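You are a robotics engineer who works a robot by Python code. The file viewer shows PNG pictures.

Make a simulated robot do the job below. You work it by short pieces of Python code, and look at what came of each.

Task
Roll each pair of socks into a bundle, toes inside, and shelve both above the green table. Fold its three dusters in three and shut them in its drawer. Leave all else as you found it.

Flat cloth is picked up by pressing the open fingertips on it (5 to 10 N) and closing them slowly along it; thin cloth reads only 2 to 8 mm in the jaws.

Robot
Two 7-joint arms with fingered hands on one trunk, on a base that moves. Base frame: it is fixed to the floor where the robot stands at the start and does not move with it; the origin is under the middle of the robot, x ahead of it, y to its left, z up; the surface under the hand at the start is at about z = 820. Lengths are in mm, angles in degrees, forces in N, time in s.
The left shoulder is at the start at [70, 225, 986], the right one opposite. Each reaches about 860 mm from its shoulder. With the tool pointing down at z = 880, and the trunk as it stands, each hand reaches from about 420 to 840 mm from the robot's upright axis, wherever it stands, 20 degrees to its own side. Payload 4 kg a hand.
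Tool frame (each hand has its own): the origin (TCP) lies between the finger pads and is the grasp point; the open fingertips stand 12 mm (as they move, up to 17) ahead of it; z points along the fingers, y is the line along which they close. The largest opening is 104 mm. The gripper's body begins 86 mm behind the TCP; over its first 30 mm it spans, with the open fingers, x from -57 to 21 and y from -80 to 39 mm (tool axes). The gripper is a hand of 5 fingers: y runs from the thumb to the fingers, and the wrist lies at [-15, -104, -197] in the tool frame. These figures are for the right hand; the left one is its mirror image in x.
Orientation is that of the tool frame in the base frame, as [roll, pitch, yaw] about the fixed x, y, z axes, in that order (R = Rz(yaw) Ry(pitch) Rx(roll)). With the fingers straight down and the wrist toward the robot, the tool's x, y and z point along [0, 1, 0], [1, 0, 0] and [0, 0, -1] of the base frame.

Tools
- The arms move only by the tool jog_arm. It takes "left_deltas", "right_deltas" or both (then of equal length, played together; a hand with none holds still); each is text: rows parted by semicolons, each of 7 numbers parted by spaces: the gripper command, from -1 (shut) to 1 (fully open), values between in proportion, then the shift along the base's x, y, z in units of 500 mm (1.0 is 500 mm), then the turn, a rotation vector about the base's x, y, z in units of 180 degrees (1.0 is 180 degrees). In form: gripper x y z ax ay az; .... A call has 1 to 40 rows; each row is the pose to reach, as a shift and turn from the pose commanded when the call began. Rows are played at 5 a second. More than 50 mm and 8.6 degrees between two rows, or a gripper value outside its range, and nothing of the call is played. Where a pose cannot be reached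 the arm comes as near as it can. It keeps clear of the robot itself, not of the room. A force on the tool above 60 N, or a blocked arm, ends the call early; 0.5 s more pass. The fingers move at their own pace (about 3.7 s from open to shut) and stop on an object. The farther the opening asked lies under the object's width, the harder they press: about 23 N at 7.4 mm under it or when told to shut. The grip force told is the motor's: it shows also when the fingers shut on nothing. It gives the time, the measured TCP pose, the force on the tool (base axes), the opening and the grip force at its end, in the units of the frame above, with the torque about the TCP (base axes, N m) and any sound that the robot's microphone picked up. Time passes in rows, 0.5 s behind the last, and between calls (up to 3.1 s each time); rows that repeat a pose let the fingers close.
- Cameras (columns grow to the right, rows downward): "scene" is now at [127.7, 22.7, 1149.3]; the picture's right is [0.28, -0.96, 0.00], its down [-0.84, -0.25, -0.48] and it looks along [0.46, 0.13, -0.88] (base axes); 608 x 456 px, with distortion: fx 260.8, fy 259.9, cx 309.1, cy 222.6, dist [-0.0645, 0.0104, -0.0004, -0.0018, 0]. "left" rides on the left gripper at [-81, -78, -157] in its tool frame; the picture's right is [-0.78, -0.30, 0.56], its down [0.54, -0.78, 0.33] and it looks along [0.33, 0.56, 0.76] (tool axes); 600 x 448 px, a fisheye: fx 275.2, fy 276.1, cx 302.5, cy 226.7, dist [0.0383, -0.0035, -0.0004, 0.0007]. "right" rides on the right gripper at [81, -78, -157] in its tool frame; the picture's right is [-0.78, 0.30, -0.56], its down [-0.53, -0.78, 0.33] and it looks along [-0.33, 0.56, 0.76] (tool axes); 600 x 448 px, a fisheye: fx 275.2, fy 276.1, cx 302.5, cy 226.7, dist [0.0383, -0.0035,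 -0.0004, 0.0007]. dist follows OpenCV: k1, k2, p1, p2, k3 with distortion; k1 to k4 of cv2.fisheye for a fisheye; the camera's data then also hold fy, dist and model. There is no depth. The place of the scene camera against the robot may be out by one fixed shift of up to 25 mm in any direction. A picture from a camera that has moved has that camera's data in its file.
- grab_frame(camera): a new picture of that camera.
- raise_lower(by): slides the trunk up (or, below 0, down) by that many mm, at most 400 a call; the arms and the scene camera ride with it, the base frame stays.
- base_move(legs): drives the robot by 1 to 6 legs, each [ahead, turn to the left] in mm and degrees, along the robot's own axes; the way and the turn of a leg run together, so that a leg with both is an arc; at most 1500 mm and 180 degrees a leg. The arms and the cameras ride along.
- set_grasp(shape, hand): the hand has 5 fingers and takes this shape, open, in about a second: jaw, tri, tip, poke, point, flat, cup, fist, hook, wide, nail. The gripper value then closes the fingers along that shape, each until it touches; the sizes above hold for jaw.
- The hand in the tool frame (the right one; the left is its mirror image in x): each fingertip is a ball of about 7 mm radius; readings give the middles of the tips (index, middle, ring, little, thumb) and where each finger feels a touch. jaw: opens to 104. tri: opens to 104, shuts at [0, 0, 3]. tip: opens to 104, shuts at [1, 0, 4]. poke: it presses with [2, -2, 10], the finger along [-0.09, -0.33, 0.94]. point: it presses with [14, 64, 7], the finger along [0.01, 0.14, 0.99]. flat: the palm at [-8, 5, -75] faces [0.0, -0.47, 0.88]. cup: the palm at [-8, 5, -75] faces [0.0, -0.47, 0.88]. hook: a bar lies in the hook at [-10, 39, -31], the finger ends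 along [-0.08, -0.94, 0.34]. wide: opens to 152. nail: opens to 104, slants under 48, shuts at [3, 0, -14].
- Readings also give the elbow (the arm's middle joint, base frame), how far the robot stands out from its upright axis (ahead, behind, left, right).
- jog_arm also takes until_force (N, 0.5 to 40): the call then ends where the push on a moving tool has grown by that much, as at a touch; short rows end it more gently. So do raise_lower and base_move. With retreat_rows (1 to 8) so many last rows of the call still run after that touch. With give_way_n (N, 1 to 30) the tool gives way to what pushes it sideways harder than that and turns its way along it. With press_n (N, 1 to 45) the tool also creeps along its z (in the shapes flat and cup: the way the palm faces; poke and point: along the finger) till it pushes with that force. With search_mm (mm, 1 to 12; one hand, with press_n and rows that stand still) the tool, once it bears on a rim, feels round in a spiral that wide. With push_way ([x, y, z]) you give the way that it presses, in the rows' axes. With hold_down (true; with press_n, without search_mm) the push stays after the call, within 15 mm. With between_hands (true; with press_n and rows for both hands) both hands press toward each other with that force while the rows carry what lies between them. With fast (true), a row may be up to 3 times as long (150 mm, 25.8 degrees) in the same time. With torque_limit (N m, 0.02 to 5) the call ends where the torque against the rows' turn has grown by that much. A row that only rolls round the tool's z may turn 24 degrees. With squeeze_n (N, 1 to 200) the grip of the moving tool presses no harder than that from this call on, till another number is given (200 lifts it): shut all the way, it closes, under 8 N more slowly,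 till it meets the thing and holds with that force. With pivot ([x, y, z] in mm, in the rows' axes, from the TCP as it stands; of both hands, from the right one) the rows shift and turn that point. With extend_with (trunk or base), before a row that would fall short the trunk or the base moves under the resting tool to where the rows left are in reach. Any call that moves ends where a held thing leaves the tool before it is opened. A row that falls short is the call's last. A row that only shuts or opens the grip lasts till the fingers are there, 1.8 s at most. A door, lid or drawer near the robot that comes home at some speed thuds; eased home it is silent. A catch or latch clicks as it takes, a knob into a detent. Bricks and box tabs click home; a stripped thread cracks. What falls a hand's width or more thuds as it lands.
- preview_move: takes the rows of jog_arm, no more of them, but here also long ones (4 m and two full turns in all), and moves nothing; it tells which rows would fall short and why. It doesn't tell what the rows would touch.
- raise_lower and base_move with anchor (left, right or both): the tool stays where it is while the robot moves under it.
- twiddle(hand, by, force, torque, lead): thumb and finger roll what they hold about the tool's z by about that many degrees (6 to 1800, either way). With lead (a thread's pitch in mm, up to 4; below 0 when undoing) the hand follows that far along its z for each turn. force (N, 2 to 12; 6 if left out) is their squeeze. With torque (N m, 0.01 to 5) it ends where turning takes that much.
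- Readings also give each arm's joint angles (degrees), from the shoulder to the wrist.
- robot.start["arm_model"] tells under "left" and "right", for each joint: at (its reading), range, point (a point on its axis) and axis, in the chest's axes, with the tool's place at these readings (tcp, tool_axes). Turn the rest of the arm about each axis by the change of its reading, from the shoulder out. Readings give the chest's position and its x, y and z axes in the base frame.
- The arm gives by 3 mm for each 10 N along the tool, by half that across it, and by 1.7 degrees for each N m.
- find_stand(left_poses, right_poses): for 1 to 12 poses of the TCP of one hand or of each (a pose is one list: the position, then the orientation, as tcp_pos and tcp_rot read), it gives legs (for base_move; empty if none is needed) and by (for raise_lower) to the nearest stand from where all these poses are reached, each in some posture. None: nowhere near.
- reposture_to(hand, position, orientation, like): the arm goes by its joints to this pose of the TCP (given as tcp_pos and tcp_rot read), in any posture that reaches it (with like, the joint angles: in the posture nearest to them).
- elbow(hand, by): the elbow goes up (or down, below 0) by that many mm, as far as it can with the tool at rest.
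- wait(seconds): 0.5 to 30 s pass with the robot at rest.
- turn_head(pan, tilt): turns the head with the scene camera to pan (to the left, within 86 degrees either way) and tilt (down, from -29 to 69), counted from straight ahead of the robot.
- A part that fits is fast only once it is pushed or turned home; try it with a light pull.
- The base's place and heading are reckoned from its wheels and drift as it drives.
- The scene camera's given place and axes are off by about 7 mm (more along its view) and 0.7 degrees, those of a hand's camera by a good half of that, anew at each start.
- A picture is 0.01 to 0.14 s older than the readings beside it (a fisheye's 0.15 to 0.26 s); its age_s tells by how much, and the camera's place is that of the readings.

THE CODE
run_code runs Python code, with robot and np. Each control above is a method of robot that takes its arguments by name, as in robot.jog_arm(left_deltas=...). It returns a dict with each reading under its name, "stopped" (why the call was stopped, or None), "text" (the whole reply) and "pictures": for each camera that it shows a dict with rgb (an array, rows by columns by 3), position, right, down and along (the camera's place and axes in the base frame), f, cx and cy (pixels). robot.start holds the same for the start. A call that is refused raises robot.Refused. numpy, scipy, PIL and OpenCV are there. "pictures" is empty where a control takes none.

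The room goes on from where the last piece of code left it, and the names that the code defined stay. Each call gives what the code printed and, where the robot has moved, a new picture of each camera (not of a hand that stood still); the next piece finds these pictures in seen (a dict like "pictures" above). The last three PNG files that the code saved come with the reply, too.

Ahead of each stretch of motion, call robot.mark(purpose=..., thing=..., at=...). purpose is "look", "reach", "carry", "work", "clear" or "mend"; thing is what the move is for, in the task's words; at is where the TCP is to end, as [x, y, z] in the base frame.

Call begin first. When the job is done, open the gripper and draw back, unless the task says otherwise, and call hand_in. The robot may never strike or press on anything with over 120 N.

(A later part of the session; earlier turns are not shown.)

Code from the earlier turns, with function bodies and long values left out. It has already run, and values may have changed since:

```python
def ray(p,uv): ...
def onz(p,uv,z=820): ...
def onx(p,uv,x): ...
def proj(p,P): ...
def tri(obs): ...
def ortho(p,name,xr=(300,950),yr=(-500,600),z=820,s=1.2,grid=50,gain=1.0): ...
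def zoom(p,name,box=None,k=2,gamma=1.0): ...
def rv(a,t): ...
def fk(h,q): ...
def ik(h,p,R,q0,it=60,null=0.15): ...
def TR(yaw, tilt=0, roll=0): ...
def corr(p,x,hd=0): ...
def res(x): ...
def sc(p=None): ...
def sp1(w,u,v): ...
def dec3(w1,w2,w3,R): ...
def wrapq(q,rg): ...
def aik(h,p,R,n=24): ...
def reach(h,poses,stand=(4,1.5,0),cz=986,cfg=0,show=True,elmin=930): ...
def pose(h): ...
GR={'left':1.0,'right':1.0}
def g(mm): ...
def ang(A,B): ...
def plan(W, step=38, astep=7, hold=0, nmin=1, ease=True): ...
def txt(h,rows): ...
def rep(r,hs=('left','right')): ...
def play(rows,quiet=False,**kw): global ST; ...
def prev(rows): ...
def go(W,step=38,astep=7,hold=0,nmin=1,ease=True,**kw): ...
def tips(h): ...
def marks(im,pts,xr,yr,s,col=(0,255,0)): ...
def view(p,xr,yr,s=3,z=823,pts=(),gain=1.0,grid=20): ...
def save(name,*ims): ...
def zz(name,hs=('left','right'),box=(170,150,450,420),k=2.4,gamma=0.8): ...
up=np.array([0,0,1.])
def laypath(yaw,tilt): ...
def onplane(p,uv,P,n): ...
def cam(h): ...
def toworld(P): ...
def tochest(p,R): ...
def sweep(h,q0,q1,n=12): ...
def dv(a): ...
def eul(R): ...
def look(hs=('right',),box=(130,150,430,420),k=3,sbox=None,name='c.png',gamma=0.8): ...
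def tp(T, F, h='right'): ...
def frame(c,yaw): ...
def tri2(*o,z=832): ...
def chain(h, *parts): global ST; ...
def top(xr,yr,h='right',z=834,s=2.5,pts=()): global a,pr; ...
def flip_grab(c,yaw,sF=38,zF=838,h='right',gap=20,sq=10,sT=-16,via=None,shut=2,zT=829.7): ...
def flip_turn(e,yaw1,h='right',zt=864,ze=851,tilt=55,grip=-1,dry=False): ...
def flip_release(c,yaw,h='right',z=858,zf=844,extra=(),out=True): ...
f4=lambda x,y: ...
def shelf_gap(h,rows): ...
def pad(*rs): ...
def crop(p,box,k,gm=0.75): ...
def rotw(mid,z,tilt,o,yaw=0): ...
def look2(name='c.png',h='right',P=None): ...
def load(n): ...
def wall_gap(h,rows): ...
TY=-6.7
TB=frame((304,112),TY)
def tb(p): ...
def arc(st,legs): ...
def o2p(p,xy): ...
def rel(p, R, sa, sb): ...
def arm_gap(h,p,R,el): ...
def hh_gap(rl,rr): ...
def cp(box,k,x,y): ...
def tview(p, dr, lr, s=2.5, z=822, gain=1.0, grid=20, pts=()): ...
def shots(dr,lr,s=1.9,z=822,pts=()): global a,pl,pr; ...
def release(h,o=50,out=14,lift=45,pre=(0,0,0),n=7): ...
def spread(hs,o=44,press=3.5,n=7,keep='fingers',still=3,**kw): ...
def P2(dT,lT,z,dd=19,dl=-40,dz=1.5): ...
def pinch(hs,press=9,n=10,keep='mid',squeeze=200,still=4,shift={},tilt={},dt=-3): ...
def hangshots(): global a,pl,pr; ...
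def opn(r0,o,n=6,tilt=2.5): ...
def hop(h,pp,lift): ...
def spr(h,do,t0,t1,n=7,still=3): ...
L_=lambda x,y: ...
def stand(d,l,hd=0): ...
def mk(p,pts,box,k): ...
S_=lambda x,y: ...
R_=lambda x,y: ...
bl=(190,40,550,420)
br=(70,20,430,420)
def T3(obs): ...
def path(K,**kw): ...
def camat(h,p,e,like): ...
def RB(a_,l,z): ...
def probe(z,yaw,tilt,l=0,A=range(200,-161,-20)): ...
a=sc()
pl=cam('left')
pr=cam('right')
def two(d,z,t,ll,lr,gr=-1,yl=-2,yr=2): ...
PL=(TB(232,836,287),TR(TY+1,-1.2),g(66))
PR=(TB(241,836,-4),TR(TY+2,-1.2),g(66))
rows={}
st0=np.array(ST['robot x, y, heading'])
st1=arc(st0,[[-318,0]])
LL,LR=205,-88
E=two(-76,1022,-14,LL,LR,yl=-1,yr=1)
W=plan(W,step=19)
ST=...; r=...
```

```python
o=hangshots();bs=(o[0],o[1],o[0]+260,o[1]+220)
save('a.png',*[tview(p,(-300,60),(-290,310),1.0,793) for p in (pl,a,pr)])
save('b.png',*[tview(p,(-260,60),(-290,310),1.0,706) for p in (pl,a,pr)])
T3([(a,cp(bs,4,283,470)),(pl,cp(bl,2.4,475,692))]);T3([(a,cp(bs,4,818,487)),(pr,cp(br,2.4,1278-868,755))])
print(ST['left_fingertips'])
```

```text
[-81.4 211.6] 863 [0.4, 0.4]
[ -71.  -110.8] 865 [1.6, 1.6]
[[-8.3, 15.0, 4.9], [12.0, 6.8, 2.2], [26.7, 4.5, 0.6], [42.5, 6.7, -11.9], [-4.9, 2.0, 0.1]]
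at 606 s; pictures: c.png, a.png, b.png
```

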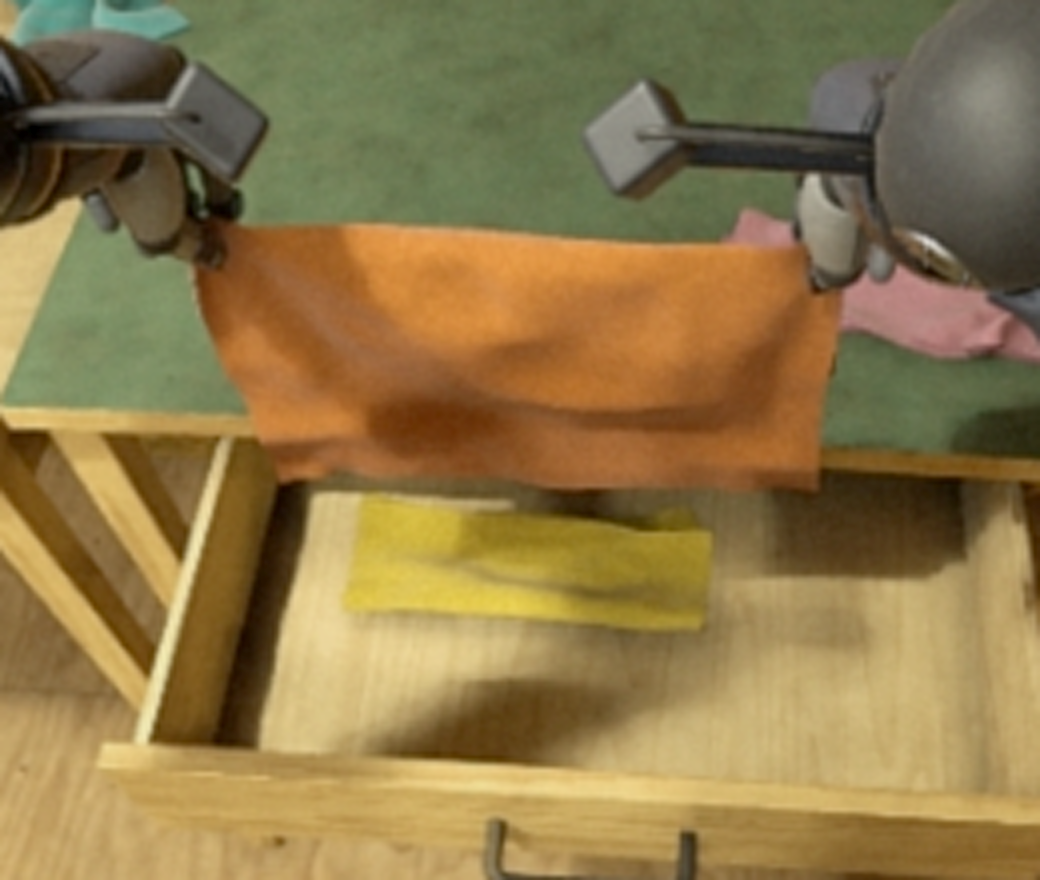

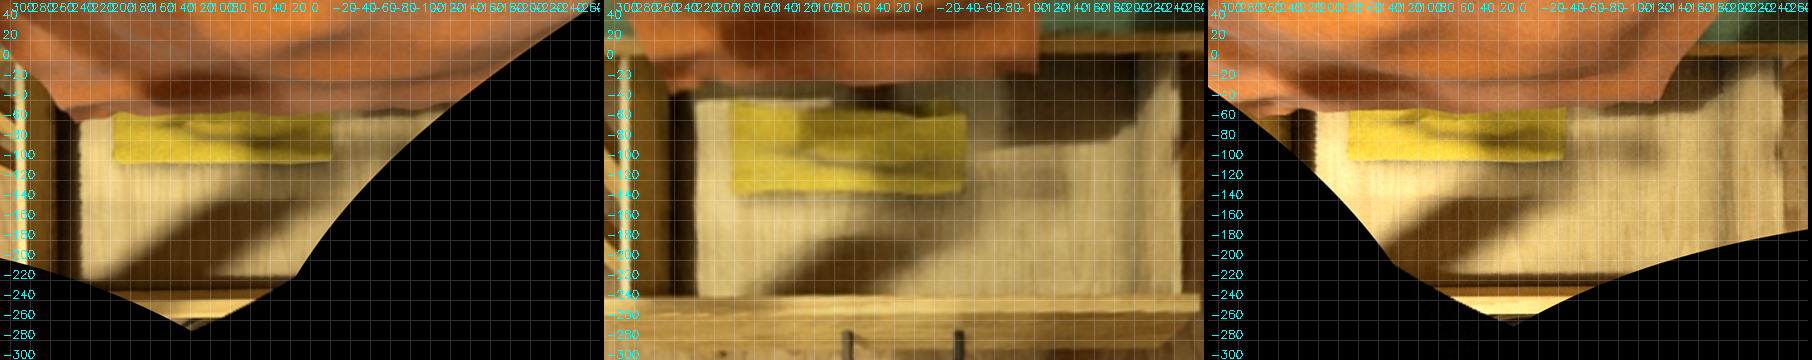

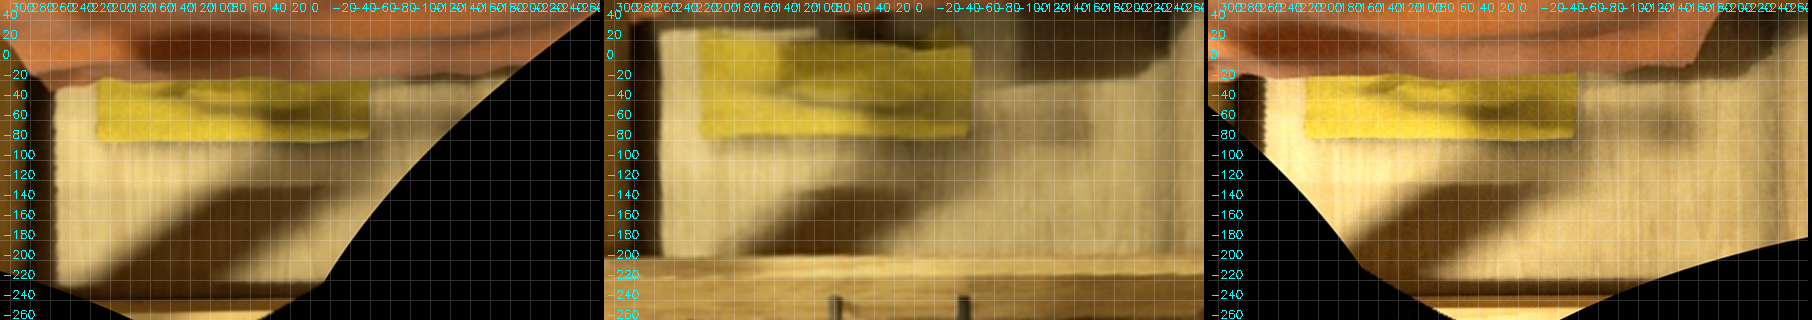

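```python
LL,LR=206,-87
def tw(d,z,t): return two(d,z,t,LL,LR,yl=-1,yr=1)
W=path([tw(-86,915,-6),tw(-94,868,-3),tw(-113,840,-1),tw(-143,824,0),tw(-172,806,3),tw(-196,794,6)],step=14)
print(hh_gap(W['left'],W['right']));r=prev(W)
if 'every row' in r['text']:
    robot.mark(purpose='work',thing='orange duster',at=W['left'][-1][0].tolist())
    r=play(W)
    print(tb(pose('left')[0]),tb(pose('right')[0]))
    shots((-260,20),(-140,280),1.45,702)
```

```text
81
22 rows: every row is in reach
left fingertips at the last pose, as now bent (base frame): [[148.0, 329.0, 786.0], [144.0, 349.0, 789.0], [143.0, 366.0, 792.0], [150.0, 380.0, 804.0], [137.0, 335.0, 792.0]]
right fingertips at the last pose, as now bent (base frame): [[115.0, 54.0, 787.0], [109.0, 36.0, 790.0], [106.0, 21.0, 792.0], [109.0, 4.0, 803.0], [103.0, 50.0, 794.0]]
t 610.9 stopped: None
  left [136.0, 339.3, 792.1] [-173.9, -0.1, 82.4] F [0.4, 1.6, -0.3] open 2.3 gf 23.1 q [  8.  44. -31. 122.  21. -77.  43.]
  right [101.7, 48.0, 792.7] [-173.9, 0.1, 84.2] F [2.0, -1.0, -0.6] open 8.0 gf 23.1 q [ 33.  30. -67. 117.  13. -90.  69.]
  > left joints allow a turn about the tool's z of: [230.0, -80.0]
  > right joints allow a turn about the tool's z of: [90.0, -240.0]
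[-193.4  206.1] [-193.5  -87.2]
at 611 s; pictures: scene, right, left, a.png, b.png, c.png
```

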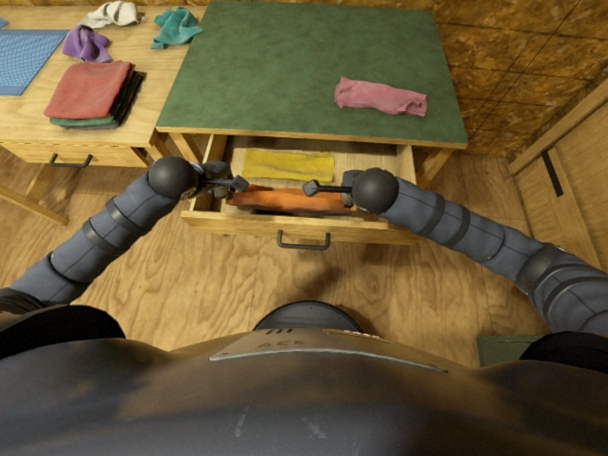

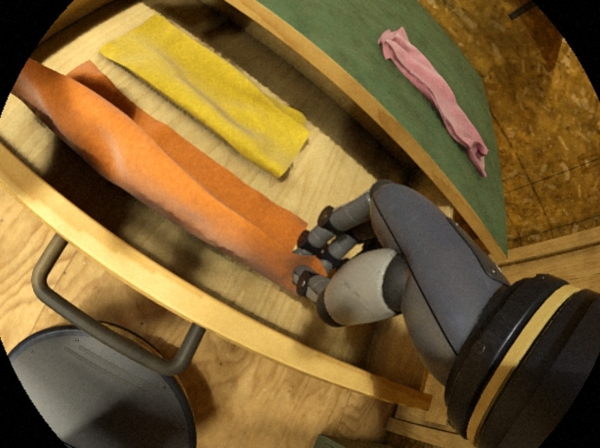

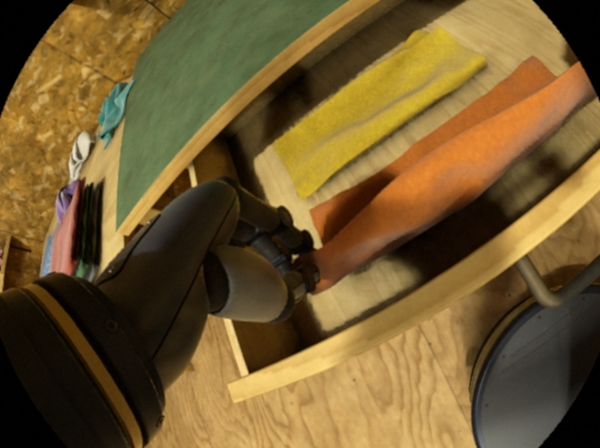

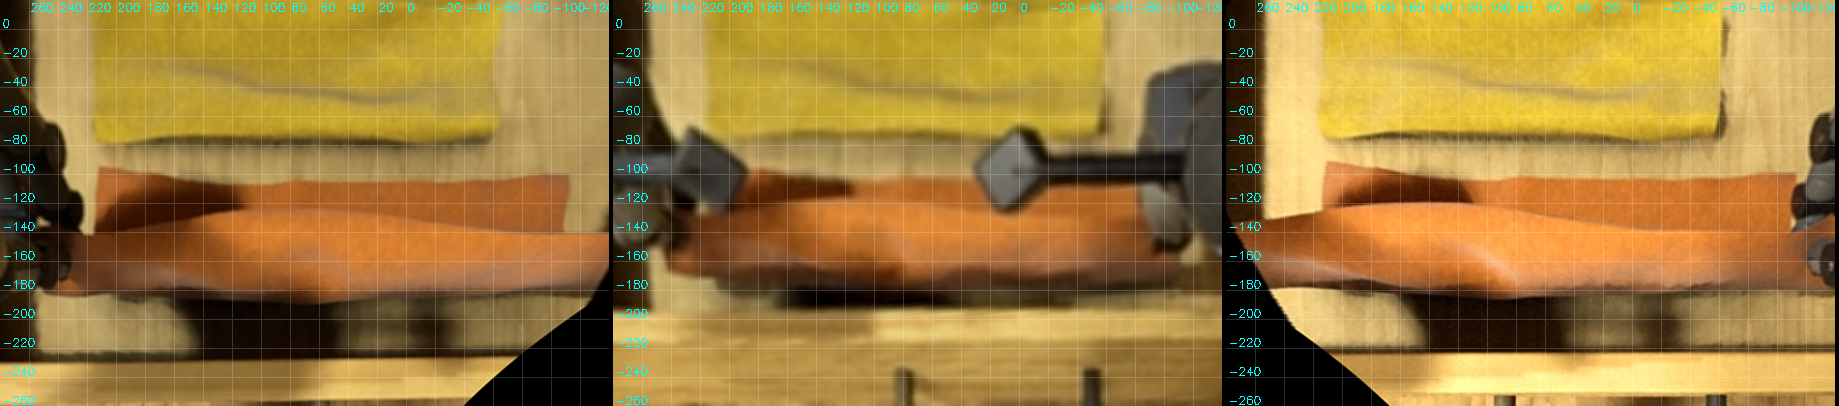

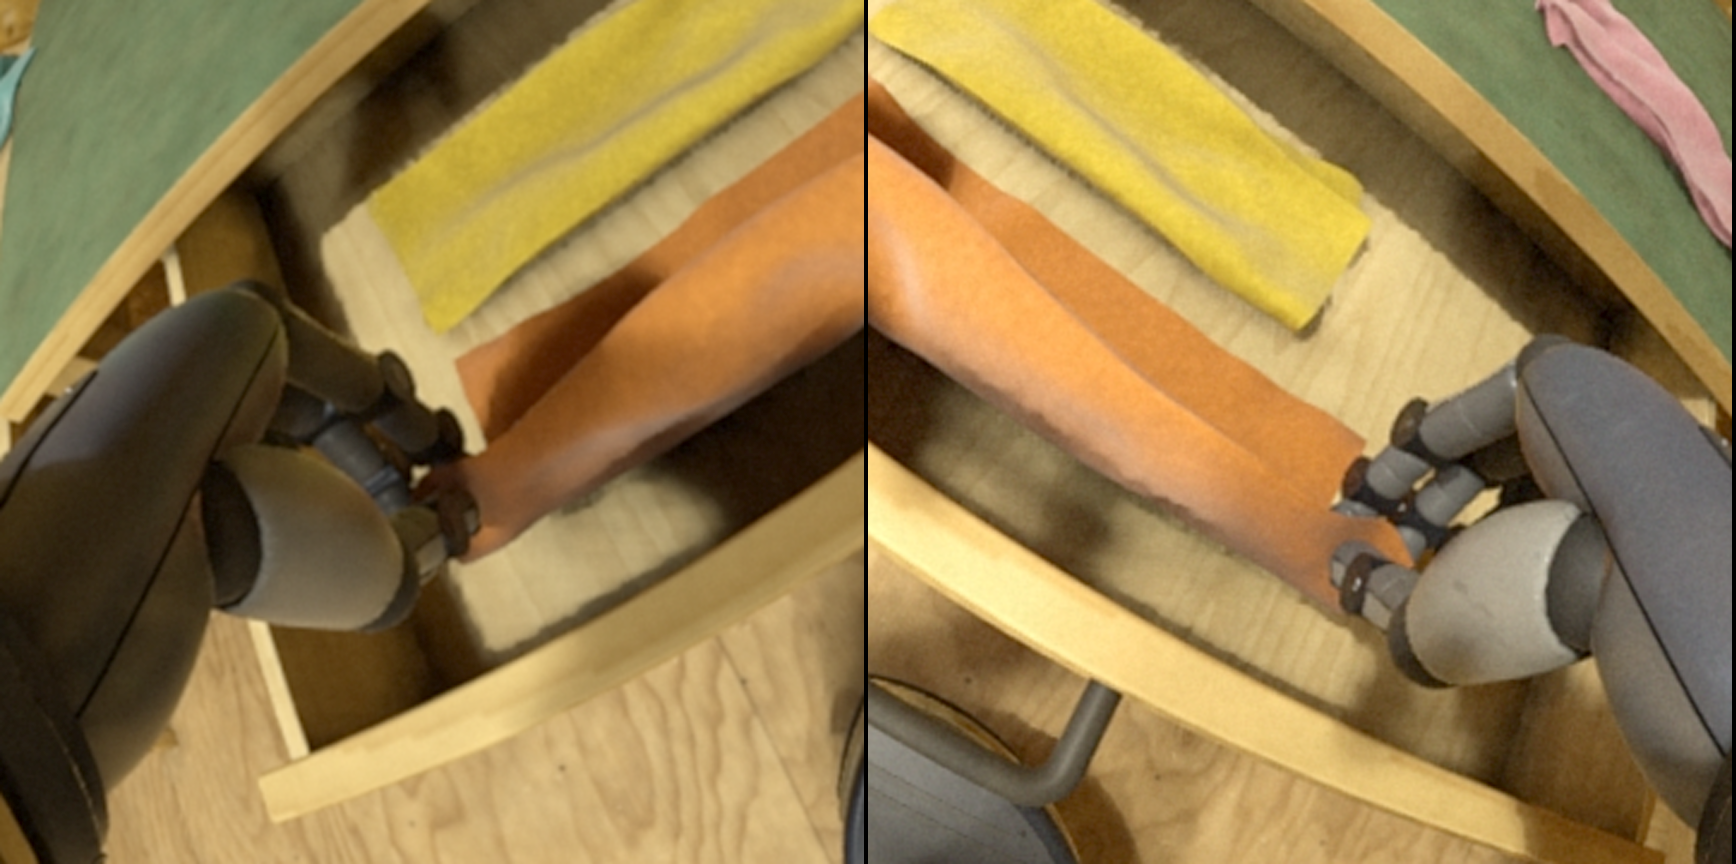

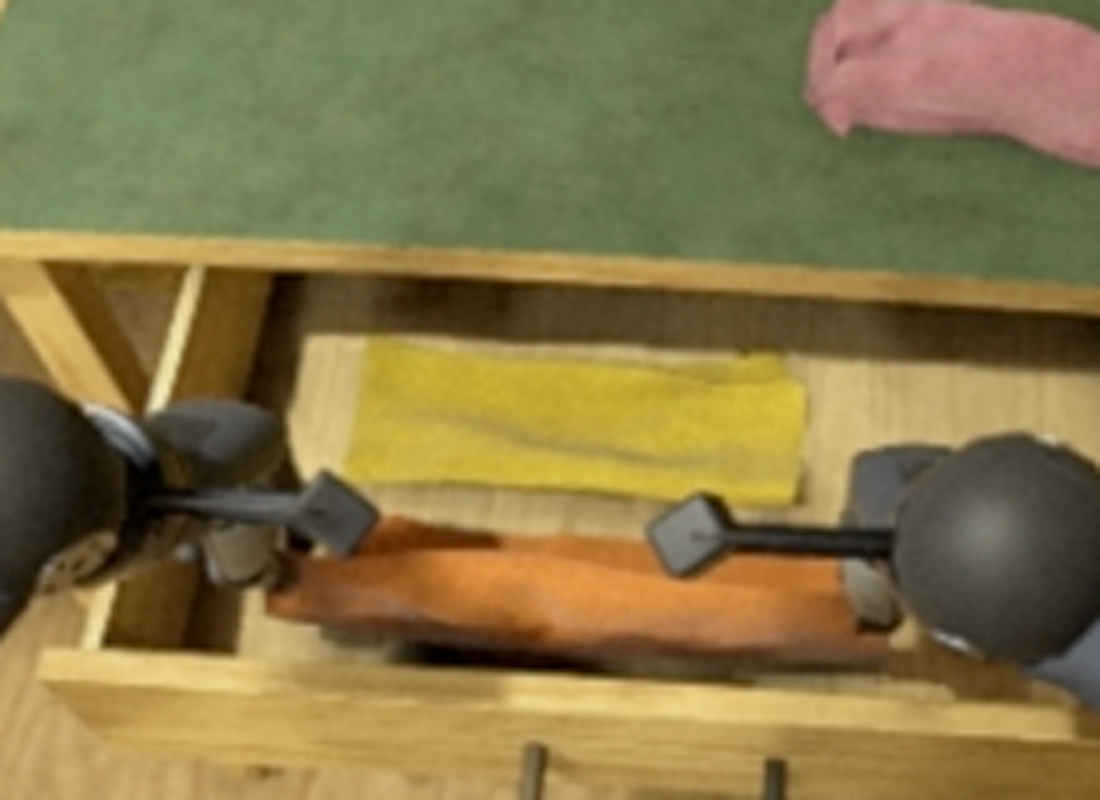

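```python
W=path([tw(-202,795,7),tw(-199,782,8),tw(-185,764,8),tw(-156,739,9),tw(-131,722,10)],step=10)
r=prev(W)
if 'every row' in r['text']:
    robot.mark(purpose='work',thing='orange duster',at=W['left'][-1][0].tolist())
    r=play(W)
    print(tb(pose('left')[0]),tb(pose('right')[0]))
    shots((-260,20),(-140,280),1.45,708)
```

```text
13 rows: every row is in reach
left fingertips at the last pose, as now bent (base frame): [[208.0, 321.0, 715.0], [206.0, 342.0, 718.0], [205.0, 358.0, 722.0], [212.0, 372.0, 733.0], [199.0, 328.0, 722.0]]
right fingertips at the last pose, as now bent (base frame): [[177.0, 47.0, 716.0], [171.0, 29.0, 718.0], [168.0, 14.0, 721.0], [171.0, -3.0, 732.0], [165.0, 42.0, 724.0]]
t 613.9 stopped: None
  left [197.5, 331.7, 722.4] [-170.3, 0.2, 82.2] F [-0.5, 1.1, -1.4] open 2.3 gf 23.0 q [ 16.  35. -36. 100.  22. -69.  35.]
  right [163.6, 41.3, 721.8] [-170.1, -0.3, 84.5] F [-1.5, -0.6, 0.5] open 8.0 gf 22.9 q [ 35.  25. -66.  95.  18. -76.  63.]
  > left joints allow a turn about the tool's z of: [180.0, -110.0]
  > right joints allow a turn about the tool's z of: [130.0, -150.0]
[-131.4  205.8] [-131.2  -86.6]
at 614 s; pictures: scene, right, left, a.png, b.png, c.png
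```

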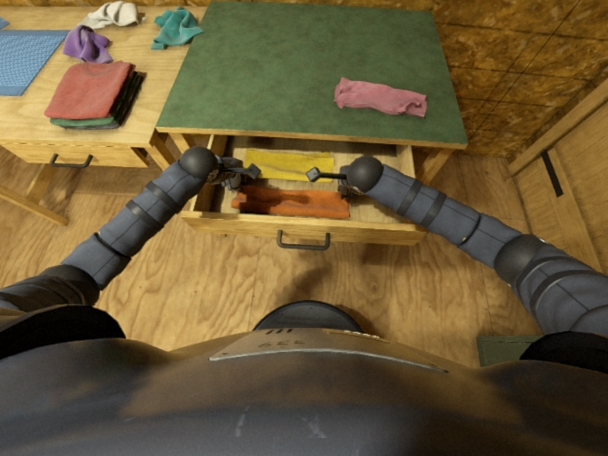

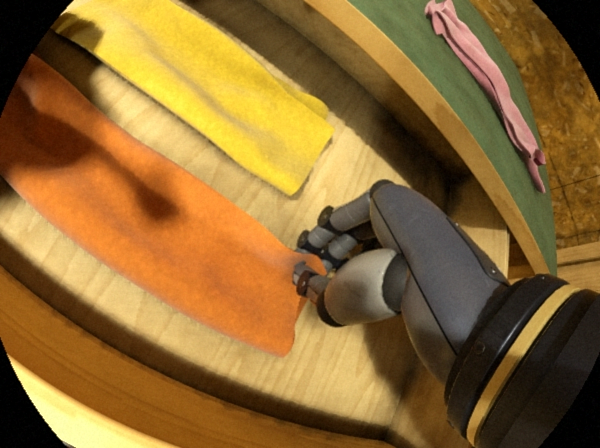

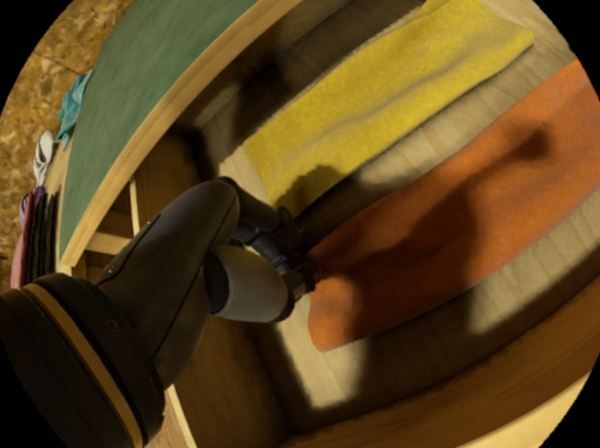

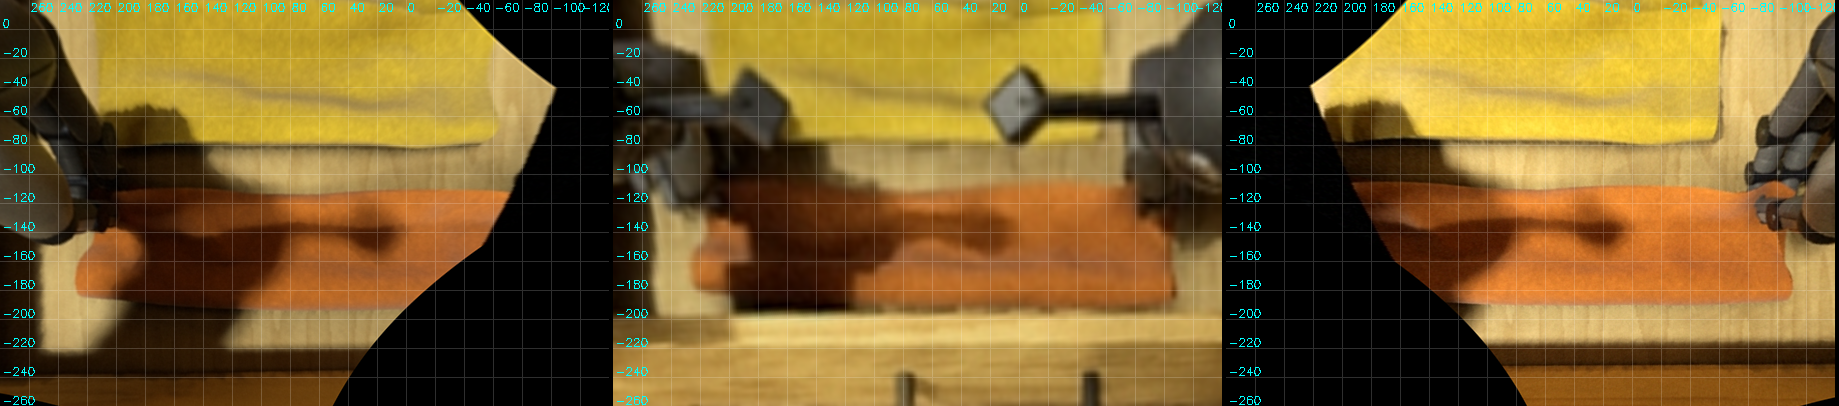

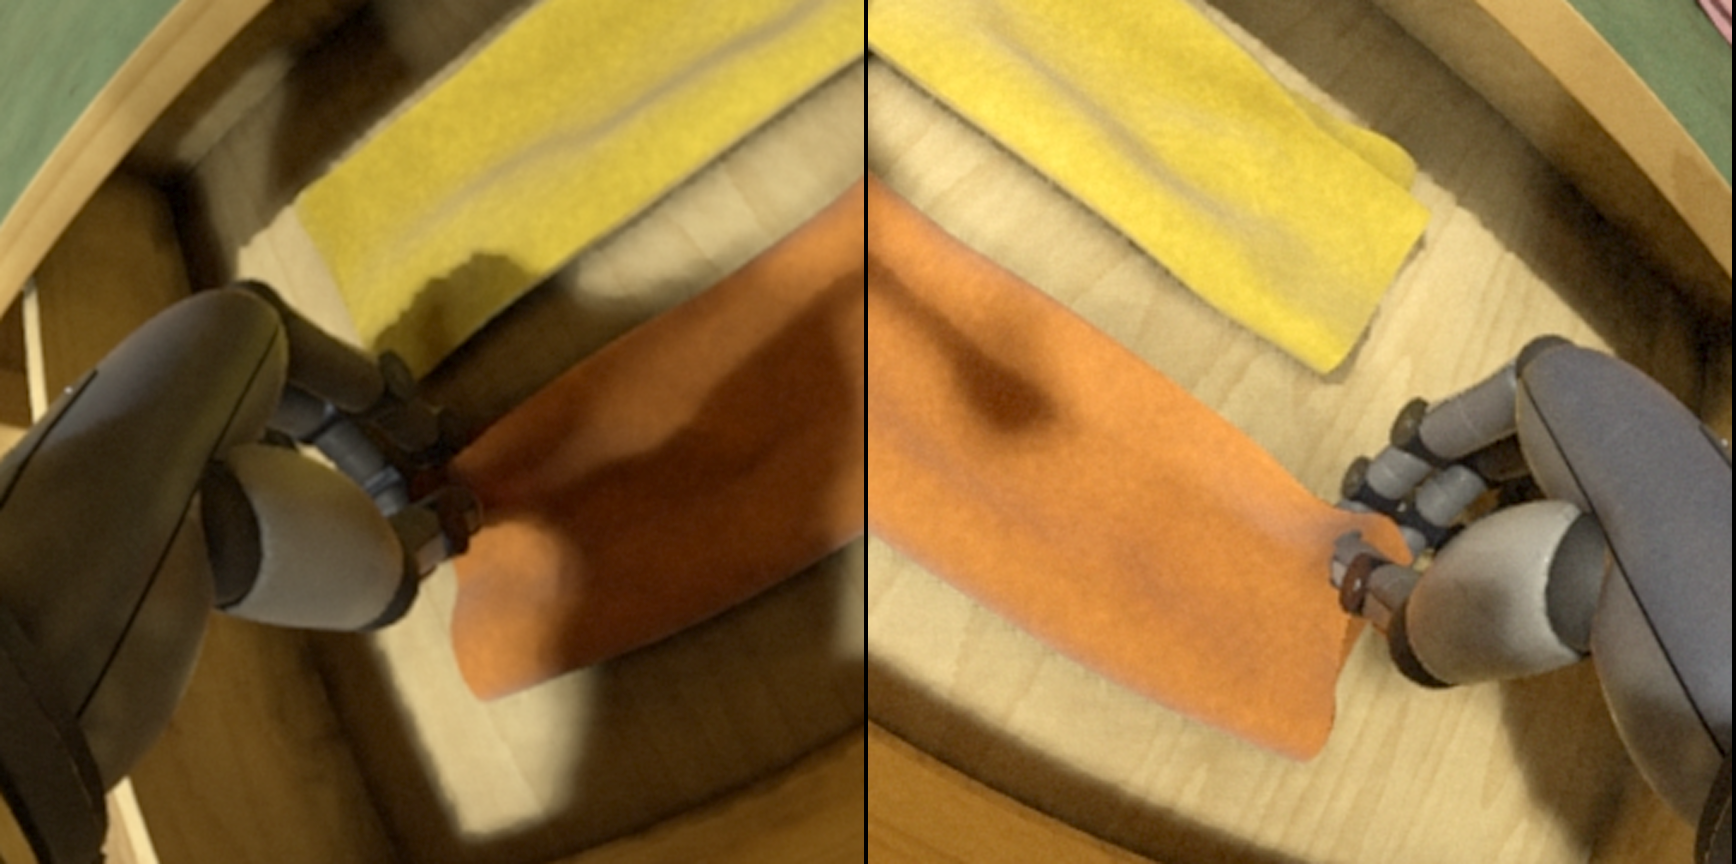

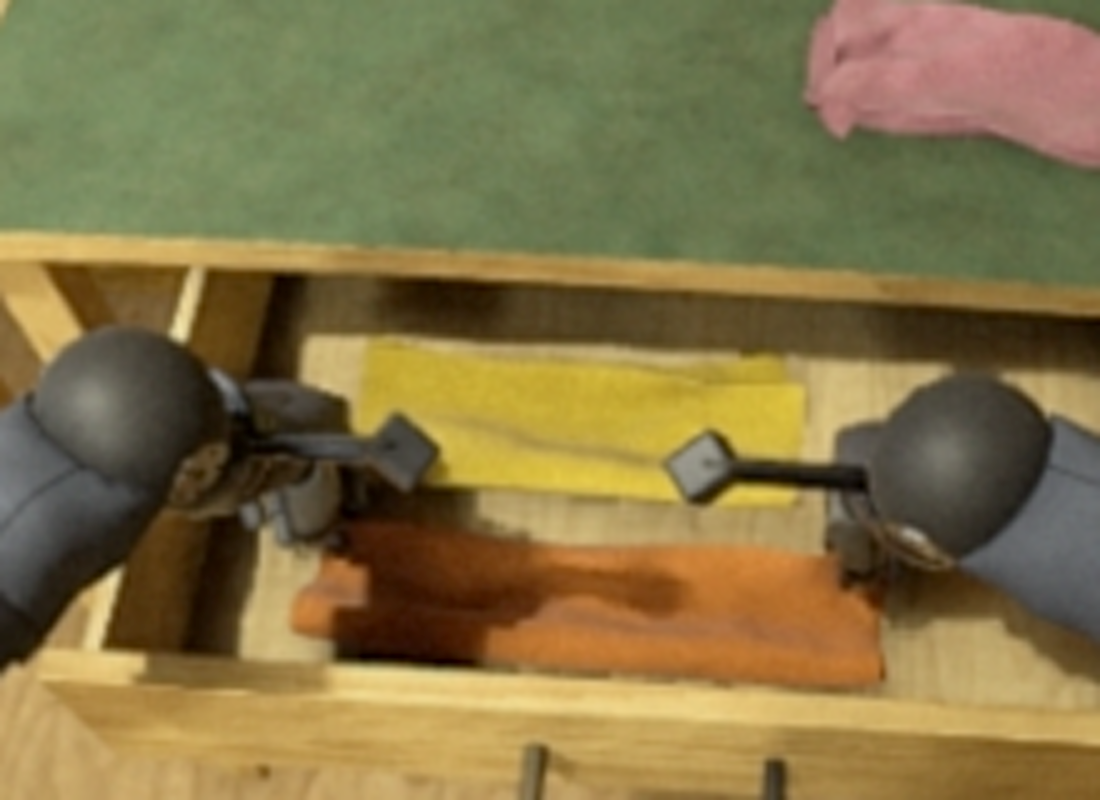

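```python
rows={}
for h,d,l,y in (('left',-126,206,TY-1),('right',-125,-87,TY+1)):
    rows[h]=chain(h,([(TB(d,719.5,l),TR(y,10),-1)],dict(nmin=2,ease=False)),
                    ([(TB(d+16,724,l),TR(y,3),g(30))],dict(nmin=7,ease=False)),
                    ([(TB(d+25,733,l),TR(y,0),g(32)),(TB(d+26,760,l),TR(y,0),g(36)),(TB(d+22,800,l),TR(y,0),g(42))],dict(step=14)))
rows['left'],rows['right']=pad(rows['left'],rows['right'])
robot.mark(purpose='clear',thing='orange duster',at=rows['left'][-1][0].tolist())
r=play(rows)
print(tb(pose('left')[0]),tb(pose('right')[0]))
shots((-260,40),(-140,280),1.45,706)
```

```text
t 617.7 stopped: None
  left [224.7, 328.9, 800.0] [-179.6, -0.2, 82.2] F [-0.6, 2.5, -0.8] open 41.0 gf 0.1 q [ 18.  37. -32. 109.  20. -72.  37.]
  right [192.2, 37.1, 800.1] [-179.9, 0.2, 83.9] F [-0.9, -0.4, -2.4] open 41.0 gf 0.1 q [ 39.  27. -65. 104.  13. -81.  65.]
  > left joints allow a turn about the tool's z of: [210.0, -90.0]
  > right joints allow a turn about the tool's z of: [60.0, -220.0]
[-104.1  206.2] [-102.3  -87.4]
at 618 s; pictures: scene, right, left, a.png, b.png, c.png
```

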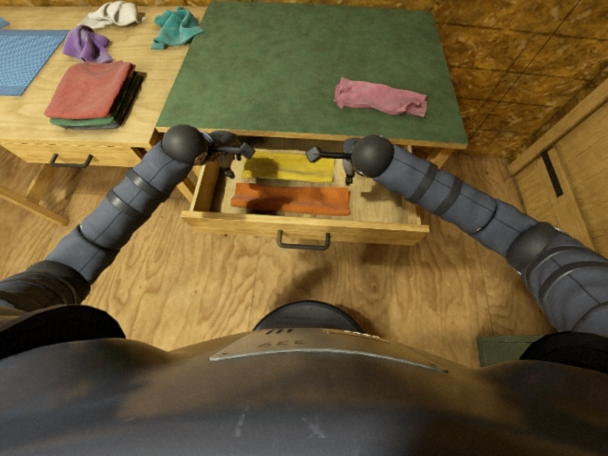

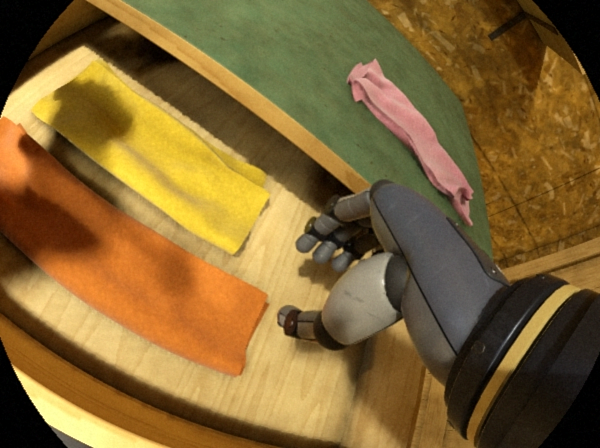

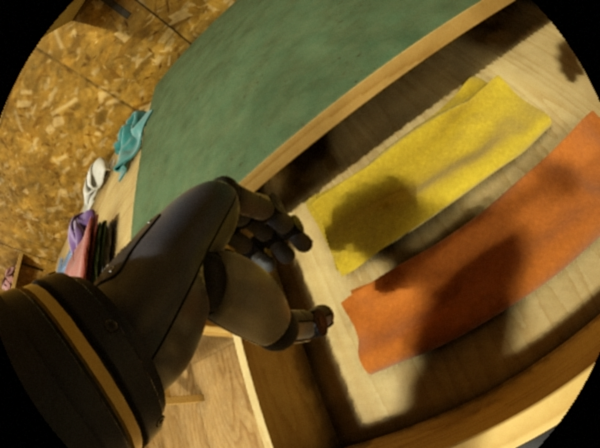

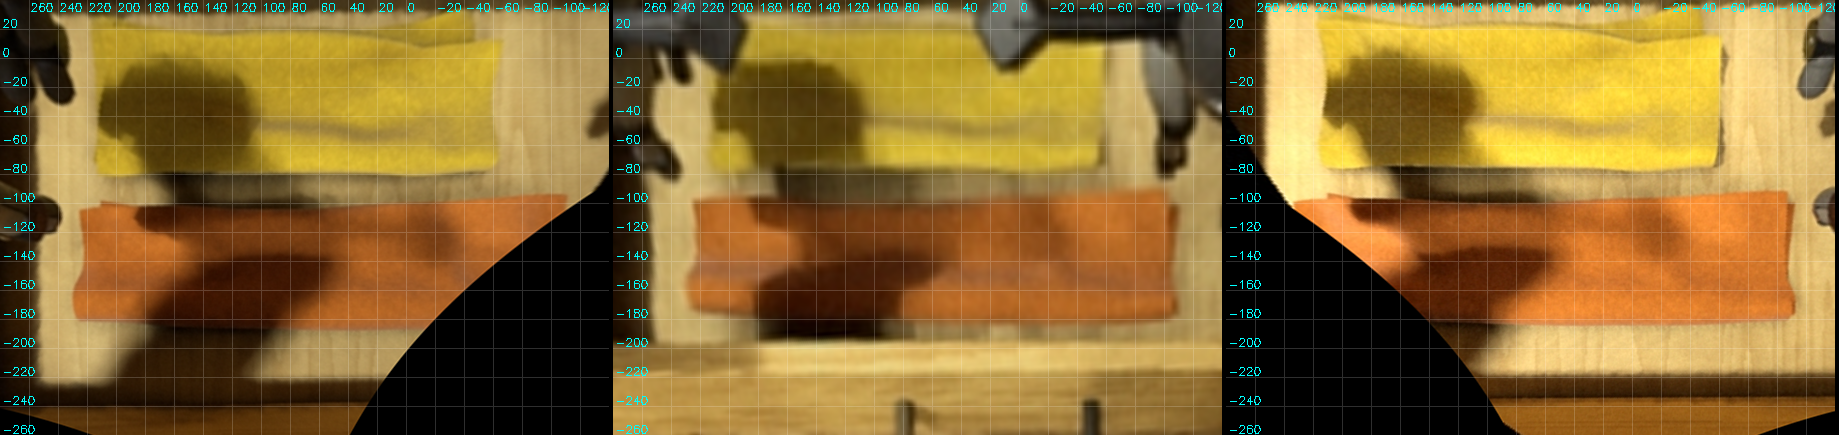

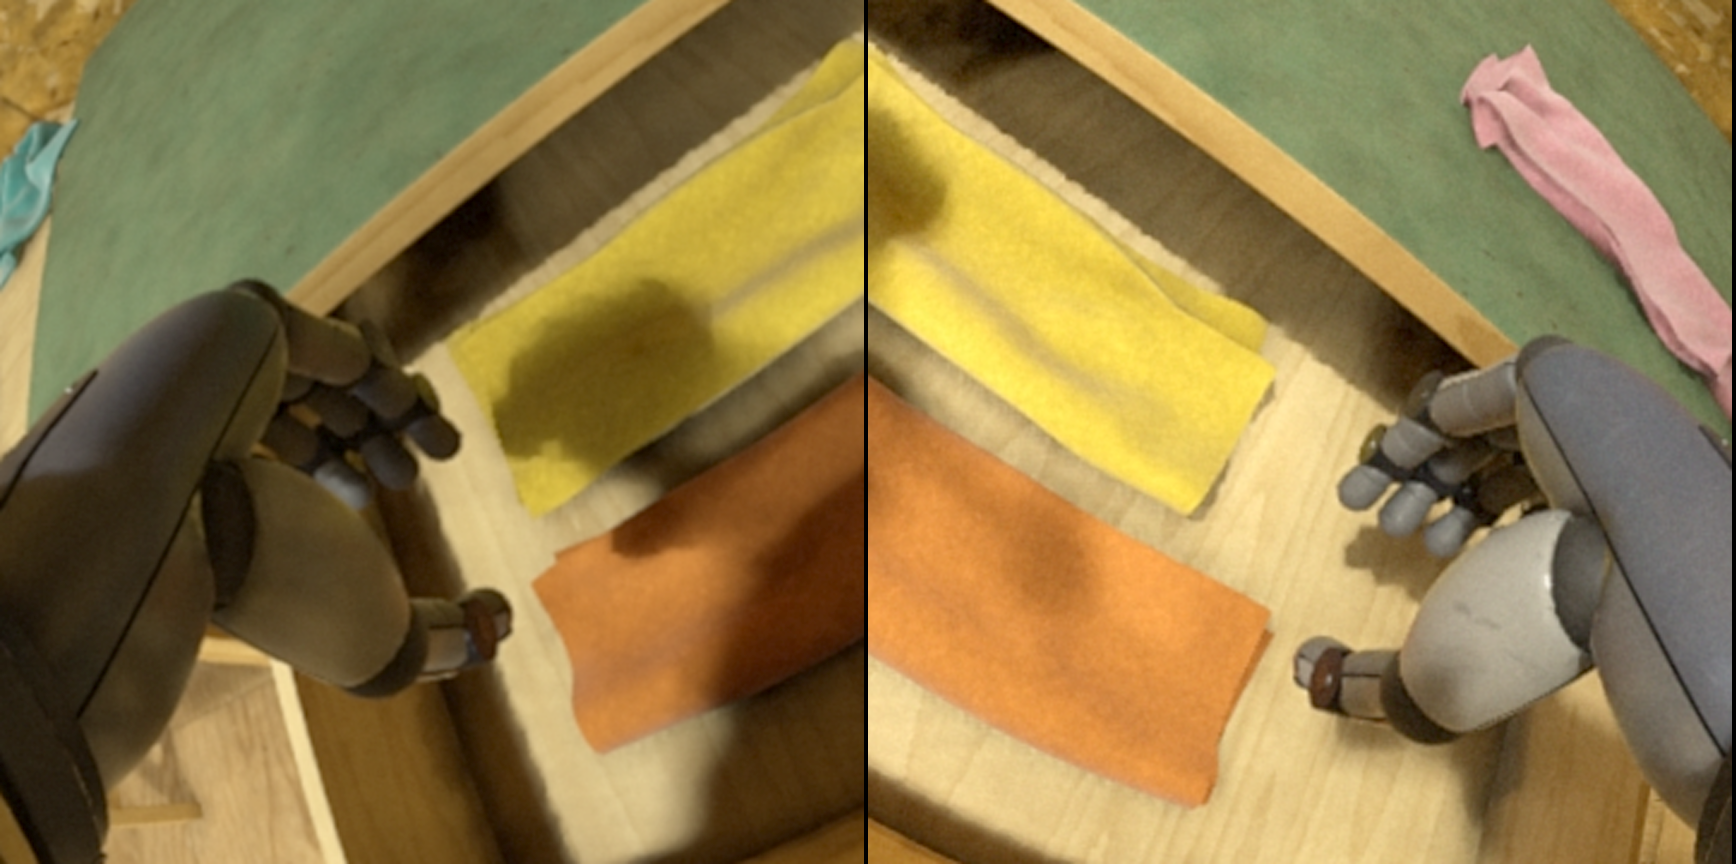

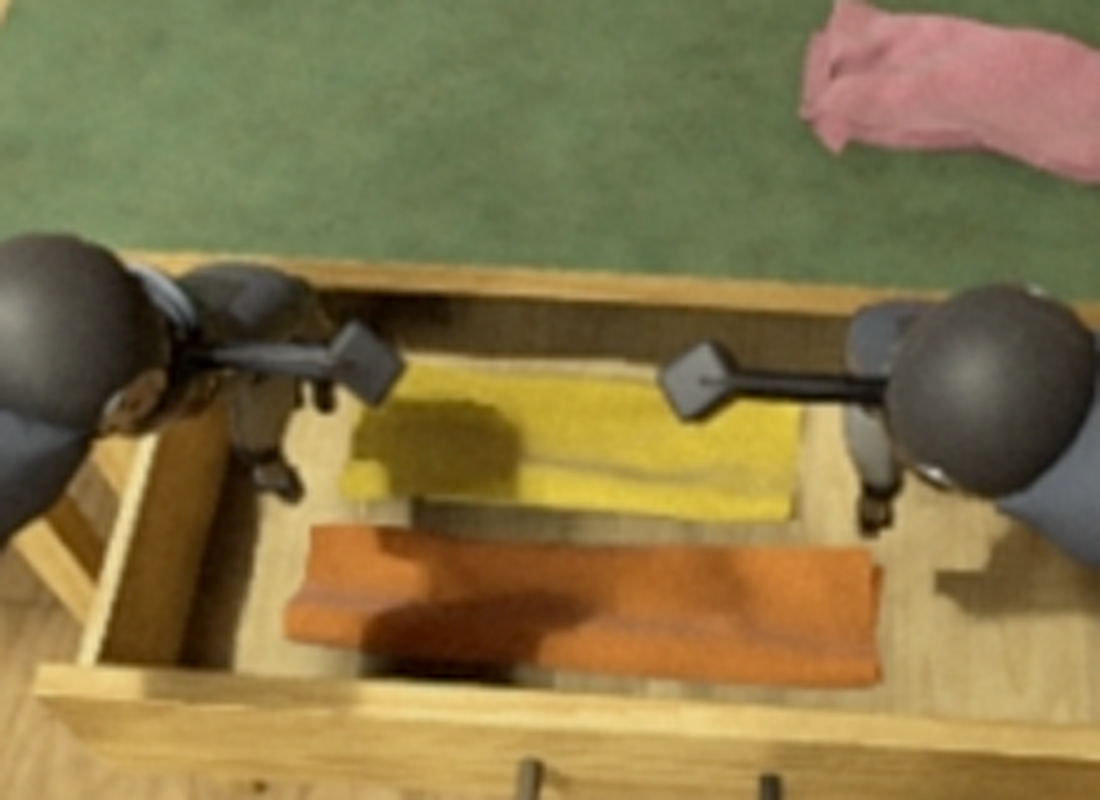

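```python
S={'left':(-141,197,TY-1),'right':(-137,-72,TY+1)}
W=plan({h:[(TB(d+14,765,l),TR(y,1),g(22)),(TB(d+2,738,l),TR(y,1),g(14)),(TB(d,723,l),TR(y,1),g(14))] for h,(d,l,y) in S.items()},step=14)
robot.mark(purpose='reach',thing='orange duster',at=W['left'][-1][0].tolist())
r=play(W)
if not r['stopped']:
    rows={}
    for h,(d,l,y) in S.items():
        p,R=pose(h);D=-92-d;rows[h]=[(p,R,GR[h])]*3+[(p+dv(TY)*D*s,TR(y,1-3*s),GR[h]) for s in (0.08,0.25,0.44,0.63,0.82,1)]
    robot.mark(purpose='work',thing='orange duster',at=rows['left'][-1][0].tolist())
    r=play(rows,press_n=4)
for h in S: print(h,tb(pose(h)[0]),tips(h)[[0,1,4],2].round(1))
shots((-220,100),(-140,280),1.45,708)
```

```text
t 619.8 stopped: None
  left [187.3, 324.3, 722.2] [-179.1, -0.1, 82.2] F [0.8, 0.8, 0.0] open 13.7 gf 0.0 q [  9.  36. -35. 105.  12. -62.  41.]
  right [159.2, 56.8, 722.8] [-179.0, 0.0, 84.5] F [1.2, -0.3, 0.9] open 13.7 gf 0.1 q [ 32.  25. -70.  99.   5. -74.  70.]
  > left joints allow a turn about the tool's z of: [210.0, -110.0]
  > right joints allow a turn about the tool's z of: [80.0, -220.0]
t 622.2 stopped: None
  left [235.7, 318.0, 718.7] [178.1, 0.2, 82.4] F [-1.0, 2.5, 2.7] open 13.3 gf 0.1 q [ 15.  32. -35.  96.  12. -57.  38.]
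  right [203.6, 52.0, 718.1] [178.3, -0.3, 84.5] F [-3.0, 0.5, 1.8] open 16.0 gf 0.1 q [ 35.  22. -68.  91.   5. -68.  68.]
  > left joints allow a turn about the tool's z of: [190.0, -180.0]
  > right joints allow a turn about the tool's z of: [90.0, -60.0]
left [-91.9 196.6] [715.4 714.7 715.4]
right [-92.7 -71.3] [715.2 714.5 715.2]
at 622 s; pictures: scene, right, left, a.png, b.png, c.png
```

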